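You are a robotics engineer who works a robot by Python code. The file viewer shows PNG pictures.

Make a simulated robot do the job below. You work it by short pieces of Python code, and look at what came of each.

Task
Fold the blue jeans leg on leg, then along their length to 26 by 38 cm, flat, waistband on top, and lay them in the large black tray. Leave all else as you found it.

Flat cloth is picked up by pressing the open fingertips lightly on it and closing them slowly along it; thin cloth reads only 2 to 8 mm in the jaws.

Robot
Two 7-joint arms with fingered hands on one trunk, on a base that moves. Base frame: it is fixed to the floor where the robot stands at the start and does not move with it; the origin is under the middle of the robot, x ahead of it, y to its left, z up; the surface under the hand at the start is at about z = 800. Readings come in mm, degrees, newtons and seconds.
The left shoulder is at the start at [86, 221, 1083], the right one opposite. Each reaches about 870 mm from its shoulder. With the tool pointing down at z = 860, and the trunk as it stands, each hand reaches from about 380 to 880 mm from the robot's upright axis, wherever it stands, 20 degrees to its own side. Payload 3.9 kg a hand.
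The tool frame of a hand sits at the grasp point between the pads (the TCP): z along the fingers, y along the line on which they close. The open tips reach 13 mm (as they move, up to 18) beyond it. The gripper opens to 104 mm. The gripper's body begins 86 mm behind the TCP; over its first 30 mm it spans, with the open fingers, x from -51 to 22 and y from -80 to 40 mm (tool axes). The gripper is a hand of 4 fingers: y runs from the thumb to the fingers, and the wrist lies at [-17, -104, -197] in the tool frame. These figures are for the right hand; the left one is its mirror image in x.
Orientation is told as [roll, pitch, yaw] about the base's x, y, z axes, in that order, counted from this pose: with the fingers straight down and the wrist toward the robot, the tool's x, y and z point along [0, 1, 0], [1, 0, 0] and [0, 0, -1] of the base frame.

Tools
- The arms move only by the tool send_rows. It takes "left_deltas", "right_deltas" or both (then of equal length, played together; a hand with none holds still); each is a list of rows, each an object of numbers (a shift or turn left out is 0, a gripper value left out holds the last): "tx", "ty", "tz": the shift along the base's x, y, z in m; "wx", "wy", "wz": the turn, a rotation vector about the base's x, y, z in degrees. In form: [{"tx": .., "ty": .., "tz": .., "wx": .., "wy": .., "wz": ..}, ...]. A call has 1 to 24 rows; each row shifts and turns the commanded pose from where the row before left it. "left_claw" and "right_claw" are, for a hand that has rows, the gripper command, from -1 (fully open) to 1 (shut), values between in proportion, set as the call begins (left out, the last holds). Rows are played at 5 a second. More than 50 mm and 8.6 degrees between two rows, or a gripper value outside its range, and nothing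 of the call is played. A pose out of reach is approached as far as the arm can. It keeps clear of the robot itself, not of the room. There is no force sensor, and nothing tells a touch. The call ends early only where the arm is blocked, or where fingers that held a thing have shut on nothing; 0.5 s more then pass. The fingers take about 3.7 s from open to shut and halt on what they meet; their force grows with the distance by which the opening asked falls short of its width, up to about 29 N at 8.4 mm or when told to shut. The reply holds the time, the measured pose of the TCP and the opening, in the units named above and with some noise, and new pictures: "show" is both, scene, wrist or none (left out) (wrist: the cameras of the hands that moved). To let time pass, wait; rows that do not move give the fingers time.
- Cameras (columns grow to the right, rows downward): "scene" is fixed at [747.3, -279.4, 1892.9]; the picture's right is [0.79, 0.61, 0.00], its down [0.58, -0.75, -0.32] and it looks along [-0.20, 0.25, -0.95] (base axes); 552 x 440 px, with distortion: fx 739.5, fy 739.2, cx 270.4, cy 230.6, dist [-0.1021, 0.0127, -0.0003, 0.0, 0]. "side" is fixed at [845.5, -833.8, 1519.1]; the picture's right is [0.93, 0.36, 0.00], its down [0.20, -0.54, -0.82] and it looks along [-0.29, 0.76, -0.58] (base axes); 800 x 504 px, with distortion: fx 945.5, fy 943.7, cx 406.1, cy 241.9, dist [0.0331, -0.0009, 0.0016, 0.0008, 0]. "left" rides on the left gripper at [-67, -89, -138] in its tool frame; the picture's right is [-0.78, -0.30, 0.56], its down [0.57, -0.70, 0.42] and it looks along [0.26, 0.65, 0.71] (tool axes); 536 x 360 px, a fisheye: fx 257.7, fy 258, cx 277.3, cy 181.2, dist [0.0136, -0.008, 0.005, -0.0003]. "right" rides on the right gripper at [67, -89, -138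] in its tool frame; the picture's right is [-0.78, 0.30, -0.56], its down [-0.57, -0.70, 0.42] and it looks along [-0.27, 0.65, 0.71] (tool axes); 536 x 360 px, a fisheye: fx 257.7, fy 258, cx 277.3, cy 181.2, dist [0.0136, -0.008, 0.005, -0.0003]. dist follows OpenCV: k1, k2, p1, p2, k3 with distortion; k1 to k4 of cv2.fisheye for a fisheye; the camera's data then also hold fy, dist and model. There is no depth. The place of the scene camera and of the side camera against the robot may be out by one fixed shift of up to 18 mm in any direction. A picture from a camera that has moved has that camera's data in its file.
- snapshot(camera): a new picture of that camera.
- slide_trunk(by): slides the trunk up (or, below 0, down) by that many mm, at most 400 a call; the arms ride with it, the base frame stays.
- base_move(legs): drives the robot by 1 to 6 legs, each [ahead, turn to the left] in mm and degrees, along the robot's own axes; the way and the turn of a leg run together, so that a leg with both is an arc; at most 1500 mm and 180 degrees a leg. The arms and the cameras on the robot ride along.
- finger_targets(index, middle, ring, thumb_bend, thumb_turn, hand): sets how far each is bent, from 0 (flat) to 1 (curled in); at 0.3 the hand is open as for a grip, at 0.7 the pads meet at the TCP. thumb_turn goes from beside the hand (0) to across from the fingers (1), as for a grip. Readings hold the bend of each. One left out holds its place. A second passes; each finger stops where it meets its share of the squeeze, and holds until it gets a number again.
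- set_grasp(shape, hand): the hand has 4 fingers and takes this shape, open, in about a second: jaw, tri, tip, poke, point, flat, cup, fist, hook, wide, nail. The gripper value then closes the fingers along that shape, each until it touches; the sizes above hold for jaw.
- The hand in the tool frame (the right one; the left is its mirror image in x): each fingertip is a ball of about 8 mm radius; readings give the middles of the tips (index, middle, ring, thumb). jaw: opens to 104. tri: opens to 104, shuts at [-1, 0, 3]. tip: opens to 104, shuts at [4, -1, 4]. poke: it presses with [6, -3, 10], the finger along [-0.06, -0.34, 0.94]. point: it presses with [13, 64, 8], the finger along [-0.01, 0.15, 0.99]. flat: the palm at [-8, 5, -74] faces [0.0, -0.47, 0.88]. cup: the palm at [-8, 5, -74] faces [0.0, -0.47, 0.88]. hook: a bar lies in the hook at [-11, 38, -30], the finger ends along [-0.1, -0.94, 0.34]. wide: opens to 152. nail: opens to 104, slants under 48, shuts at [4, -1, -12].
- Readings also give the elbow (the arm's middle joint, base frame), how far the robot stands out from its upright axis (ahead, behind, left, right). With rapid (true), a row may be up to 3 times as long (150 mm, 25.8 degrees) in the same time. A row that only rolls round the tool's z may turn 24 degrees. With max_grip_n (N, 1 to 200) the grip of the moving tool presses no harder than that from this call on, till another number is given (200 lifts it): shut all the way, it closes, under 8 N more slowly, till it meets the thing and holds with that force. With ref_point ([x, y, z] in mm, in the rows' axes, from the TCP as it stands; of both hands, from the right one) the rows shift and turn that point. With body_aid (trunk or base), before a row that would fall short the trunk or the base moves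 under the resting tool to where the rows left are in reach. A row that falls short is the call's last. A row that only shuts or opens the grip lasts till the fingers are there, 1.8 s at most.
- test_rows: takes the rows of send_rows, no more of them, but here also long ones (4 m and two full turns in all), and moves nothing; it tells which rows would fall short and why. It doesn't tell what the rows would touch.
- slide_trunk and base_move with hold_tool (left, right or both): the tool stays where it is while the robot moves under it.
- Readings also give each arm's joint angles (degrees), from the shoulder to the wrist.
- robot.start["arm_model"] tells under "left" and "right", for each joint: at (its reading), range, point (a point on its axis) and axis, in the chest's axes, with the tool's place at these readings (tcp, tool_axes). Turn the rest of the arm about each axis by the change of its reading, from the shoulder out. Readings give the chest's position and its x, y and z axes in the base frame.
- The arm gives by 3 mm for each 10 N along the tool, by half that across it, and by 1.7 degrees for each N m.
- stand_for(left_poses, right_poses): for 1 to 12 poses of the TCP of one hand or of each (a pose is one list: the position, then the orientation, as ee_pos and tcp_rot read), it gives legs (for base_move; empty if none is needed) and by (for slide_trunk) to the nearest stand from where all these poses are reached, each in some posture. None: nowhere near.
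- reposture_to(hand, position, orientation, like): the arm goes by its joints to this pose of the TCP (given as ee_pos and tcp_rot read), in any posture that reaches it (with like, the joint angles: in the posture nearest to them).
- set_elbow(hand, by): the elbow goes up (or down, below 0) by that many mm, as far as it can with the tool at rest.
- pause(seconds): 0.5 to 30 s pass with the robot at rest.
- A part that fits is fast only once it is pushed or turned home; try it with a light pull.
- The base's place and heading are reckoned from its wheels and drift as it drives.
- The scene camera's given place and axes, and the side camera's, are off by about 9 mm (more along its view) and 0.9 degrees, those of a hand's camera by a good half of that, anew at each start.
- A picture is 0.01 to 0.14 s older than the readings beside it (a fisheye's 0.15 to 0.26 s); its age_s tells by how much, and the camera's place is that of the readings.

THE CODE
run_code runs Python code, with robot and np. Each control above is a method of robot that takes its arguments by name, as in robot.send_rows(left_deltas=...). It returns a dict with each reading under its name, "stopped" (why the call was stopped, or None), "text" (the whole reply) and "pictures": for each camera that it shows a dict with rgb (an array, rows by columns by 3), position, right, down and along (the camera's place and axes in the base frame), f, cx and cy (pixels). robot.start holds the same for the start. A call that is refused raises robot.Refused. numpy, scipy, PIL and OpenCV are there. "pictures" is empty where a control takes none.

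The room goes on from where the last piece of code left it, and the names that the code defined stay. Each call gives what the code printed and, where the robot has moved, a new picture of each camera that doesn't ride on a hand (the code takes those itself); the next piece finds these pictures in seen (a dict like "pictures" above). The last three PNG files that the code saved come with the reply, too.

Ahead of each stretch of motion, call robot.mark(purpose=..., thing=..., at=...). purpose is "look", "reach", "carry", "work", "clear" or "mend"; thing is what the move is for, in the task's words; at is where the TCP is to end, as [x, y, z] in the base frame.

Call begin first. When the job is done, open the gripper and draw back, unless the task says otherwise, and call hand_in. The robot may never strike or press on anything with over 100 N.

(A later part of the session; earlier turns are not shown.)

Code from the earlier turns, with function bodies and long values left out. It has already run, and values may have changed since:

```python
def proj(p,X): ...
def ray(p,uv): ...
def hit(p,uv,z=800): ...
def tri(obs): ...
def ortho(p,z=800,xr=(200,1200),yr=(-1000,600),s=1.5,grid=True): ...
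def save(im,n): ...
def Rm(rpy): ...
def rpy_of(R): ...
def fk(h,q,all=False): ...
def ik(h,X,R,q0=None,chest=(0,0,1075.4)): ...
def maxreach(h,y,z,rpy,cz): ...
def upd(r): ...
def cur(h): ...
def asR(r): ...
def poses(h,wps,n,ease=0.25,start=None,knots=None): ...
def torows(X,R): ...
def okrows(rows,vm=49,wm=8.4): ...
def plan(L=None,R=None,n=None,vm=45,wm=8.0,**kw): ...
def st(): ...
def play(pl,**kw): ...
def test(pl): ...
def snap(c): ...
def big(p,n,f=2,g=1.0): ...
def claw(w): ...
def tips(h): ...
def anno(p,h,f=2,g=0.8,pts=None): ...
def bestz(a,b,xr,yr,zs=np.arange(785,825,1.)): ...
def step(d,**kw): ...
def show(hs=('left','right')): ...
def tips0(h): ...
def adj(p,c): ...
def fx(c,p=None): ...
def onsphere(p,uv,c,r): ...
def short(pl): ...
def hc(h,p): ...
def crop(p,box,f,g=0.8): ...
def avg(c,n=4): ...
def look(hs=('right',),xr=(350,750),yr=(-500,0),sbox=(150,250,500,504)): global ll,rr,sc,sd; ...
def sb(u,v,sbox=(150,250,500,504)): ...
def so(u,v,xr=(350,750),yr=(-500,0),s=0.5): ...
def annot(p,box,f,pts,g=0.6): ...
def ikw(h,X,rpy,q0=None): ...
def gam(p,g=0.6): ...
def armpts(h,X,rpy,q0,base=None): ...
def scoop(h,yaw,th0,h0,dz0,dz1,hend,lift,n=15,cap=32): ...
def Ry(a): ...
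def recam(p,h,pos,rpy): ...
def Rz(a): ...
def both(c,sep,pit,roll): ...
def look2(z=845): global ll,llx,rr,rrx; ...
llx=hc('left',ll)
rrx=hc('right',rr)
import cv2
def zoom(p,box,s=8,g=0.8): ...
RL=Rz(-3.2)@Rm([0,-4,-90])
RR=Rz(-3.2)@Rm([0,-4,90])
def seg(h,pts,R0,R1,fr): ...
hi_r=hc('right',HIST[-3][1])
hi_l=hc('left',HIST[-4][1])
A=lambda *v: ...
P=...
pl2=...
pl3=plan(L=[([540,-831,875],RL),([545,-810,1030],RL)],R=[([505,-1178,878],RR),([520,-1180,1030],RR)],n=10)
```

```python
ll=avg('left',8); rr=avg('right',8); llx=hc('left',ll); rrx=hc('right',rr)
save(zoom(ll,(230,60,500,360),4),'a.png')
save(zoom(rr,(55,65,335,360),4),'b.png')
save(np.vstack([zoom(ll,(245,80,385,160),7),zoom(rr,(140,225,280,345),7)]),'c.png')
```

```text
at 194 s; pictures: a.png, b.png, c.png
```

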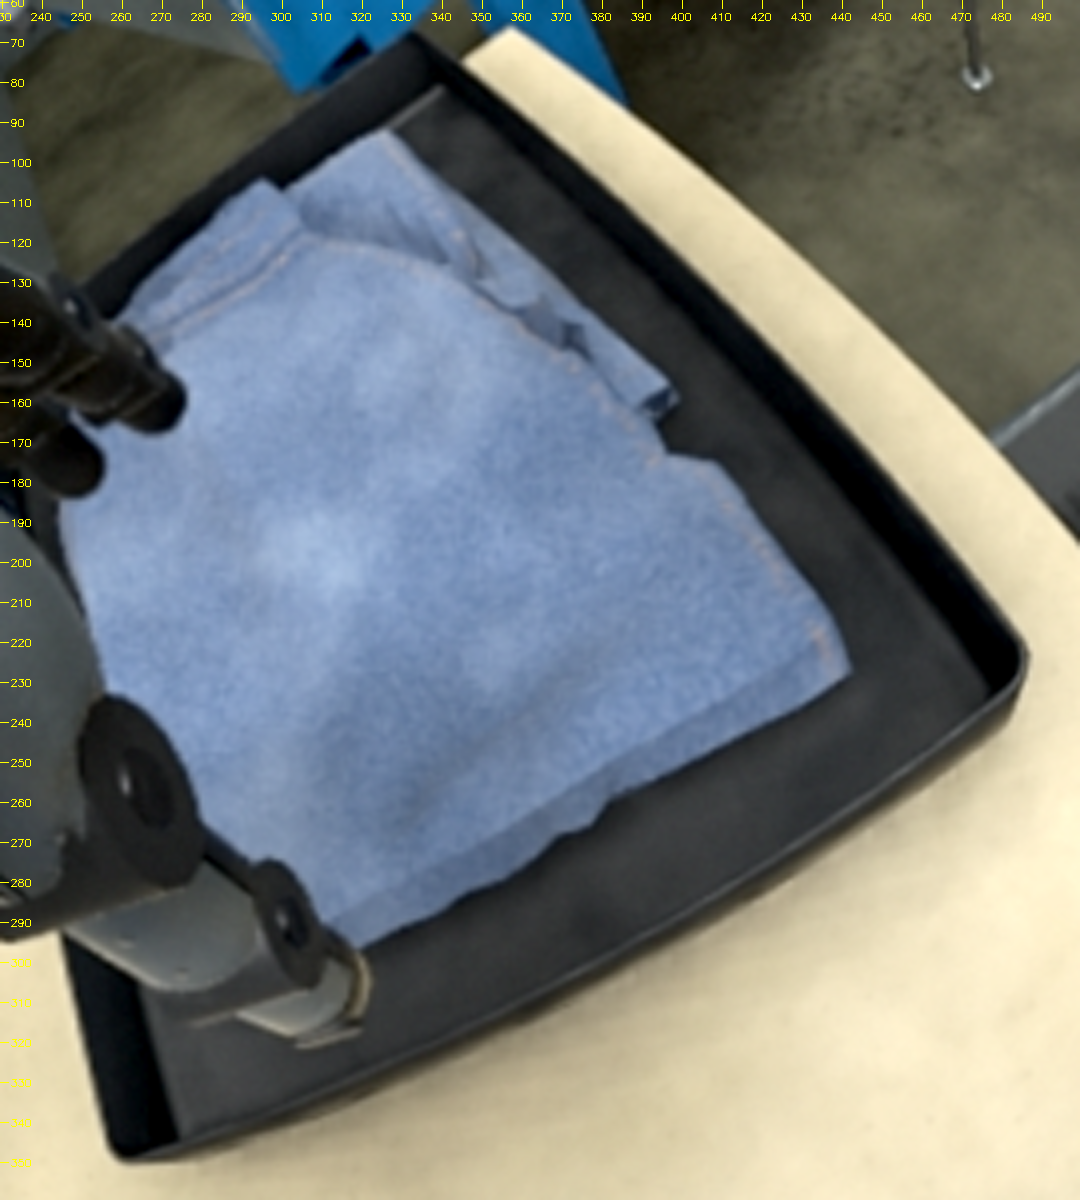

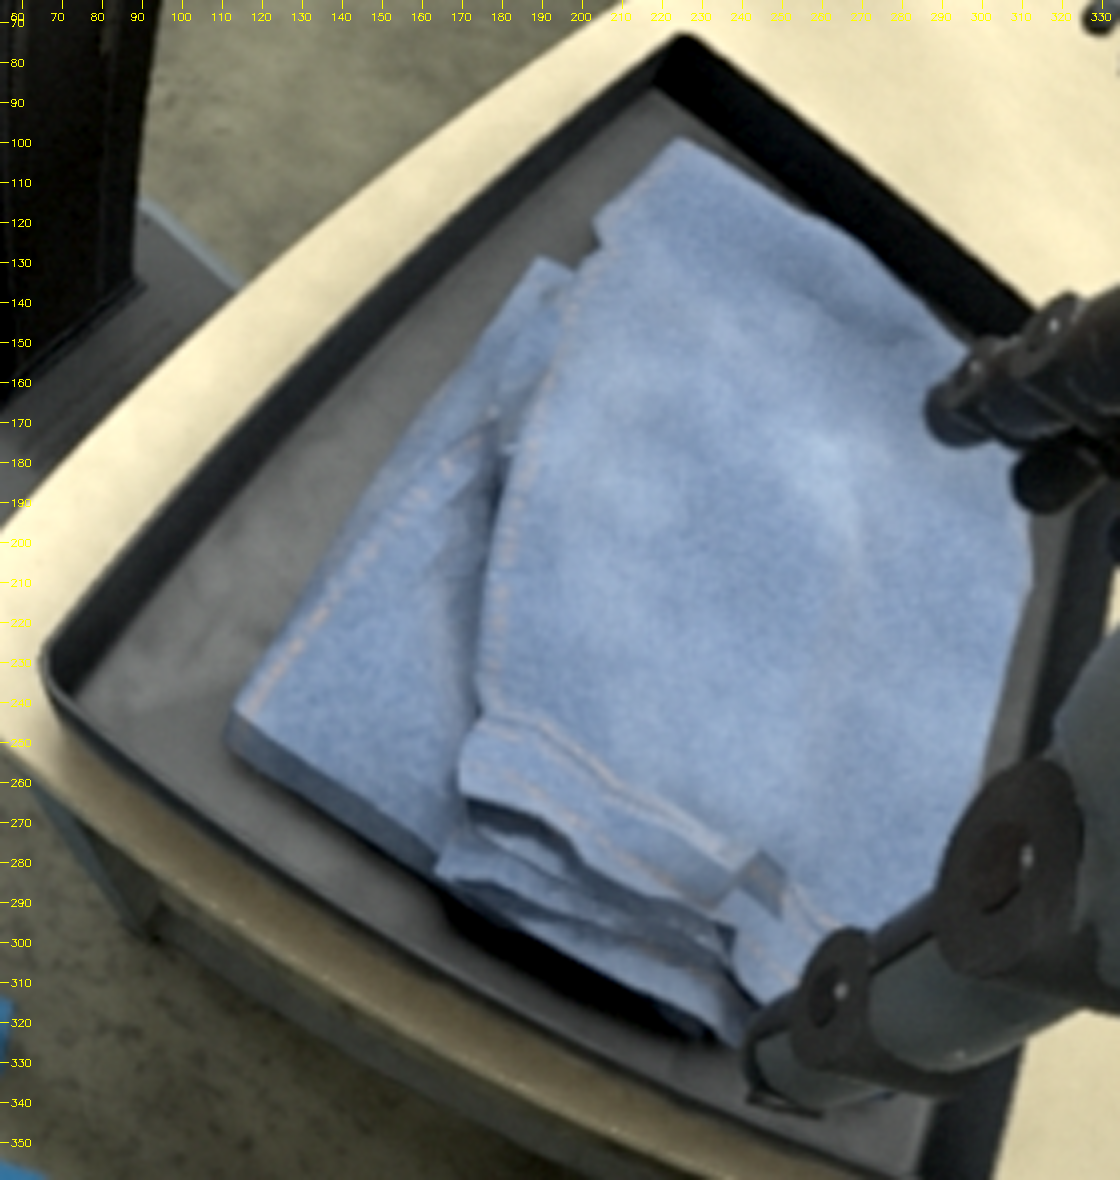

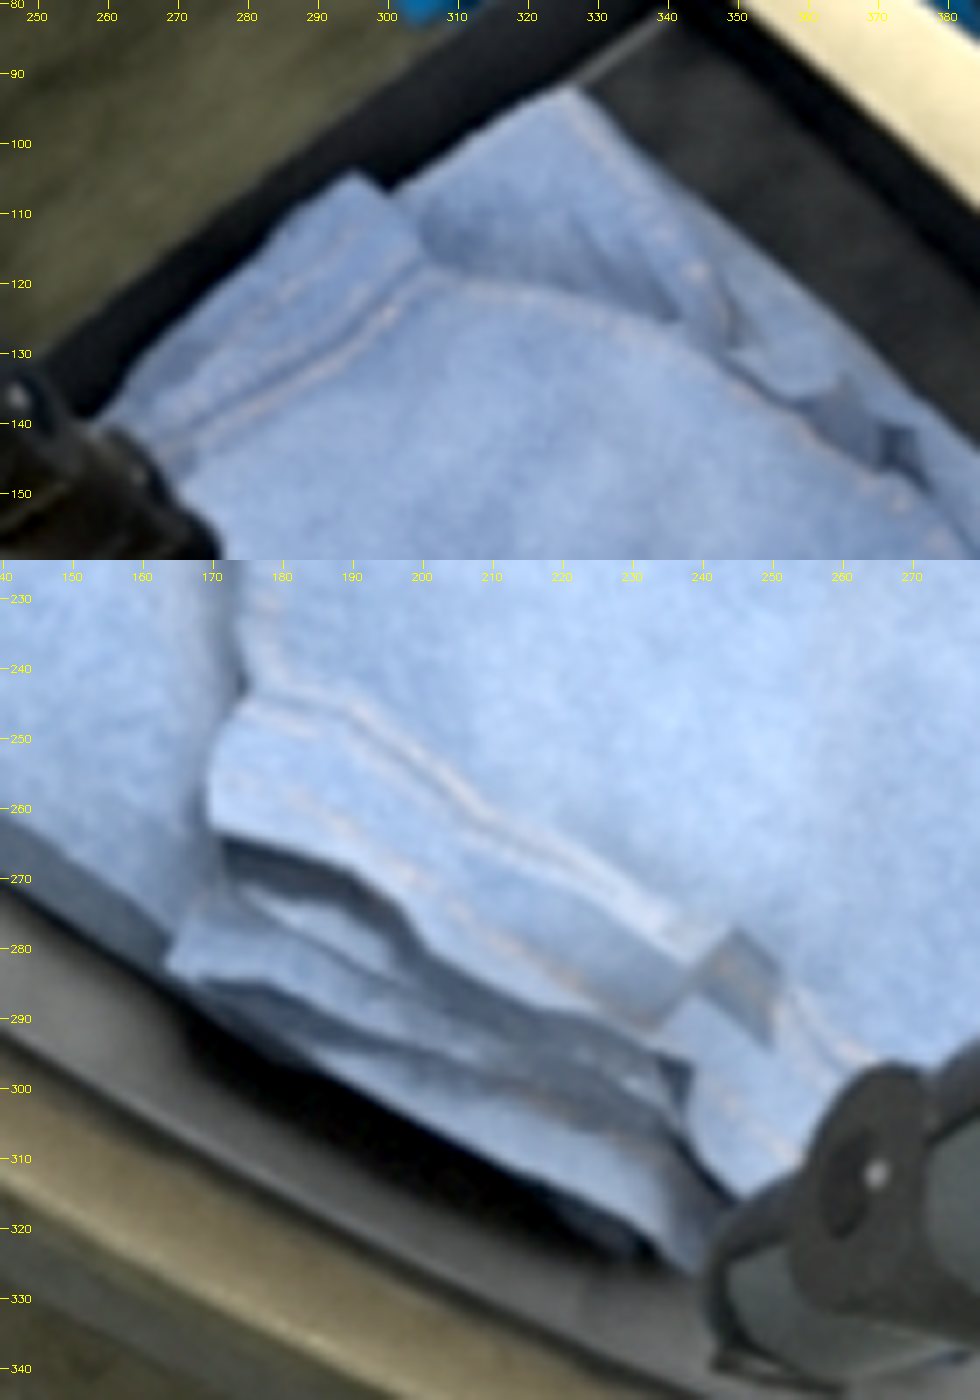

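```python
pairs={'wb corner':((295,104),(170,263)),'wb base':((305,117),(176,243)),'knee near corner':((326,92),(113,242)),'left near corner':((438,218),(225,99)),'hem corner':((398,158),(189,129)),'notch':((410,176),(203,119)),
'rim near left':((486,222),(226,73)),'rim near right':((333,67),(65,230))}
Q={}
for k,(a,b) in pairs.items():
    X,e=tri([(llx,np.array(a,float)),(rrx,np.array(b,float))]); Q[k]=X; print(k,X.round(),np.round(e,1))
# outline points
ol=[hit(llx,A(*u),812) for u in [(442,228),(410,246),(382,261),(378,266),(345,285),(320,296)]]
orr=[hit(rrx,A(*u),z) for u,z in [((111,250),812),((150,275),815),((190,298),840),((220,315),840),((238,326),835),((312,210),815),((300,255),820)]]
print(np.round(ol)); print(np.round(orr))
allp=np.array(ol+orr+[Q[k] for k in('knee near corner','left near corner','hem corner','notch')]+[[658,-1210,836],[675,-820,815]])
print(cv2.minAreaRect(allp[:,:2].astype(np.float32)))
```

```text
wb corner [  479. -1182.   852.] [2.8 2.8]
wb base [  478. -1148.   833.] [4.6 4.6]
knee near corner [  405. -1188.   822.] [4. 4.]
left near corner [ 419. -817.  823.] [3. 3.]
hem corner [ 401. -941.  811.] [4.1 4.1]
notch [ 409. -900.  813.] [2.8 2.8]
rim near left [ 383. -766.  846.] [1.1 1.1]
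rim near right [  353. -1217.   847.] [5. 5.]
[[ 425. -806.  812.]
 [ 474. -814.  812.]
 [ 516. -819.  812.]
 [ 525. -817.  812.]
 [ 578. -819.  812.]
 [ 619. -824.  812.]]
[[  403. -1196.   812.]
 [  463. -1199.   815.]
 [  517. -1207.   840.]
 [  562. -1211.   840.]
 [  592. -1215.   835.]
 [  689.  -941.   815.]
 [  676. -1056.   820.]]
((540.7897338867188, -1012.301513671875), (398.9679260253906, 287.8962097167969), 86.8044204711914)
at 194 s; pictures: none, as the robot has not moved
```

Request:
hand_in()

```text
Handed in.
```

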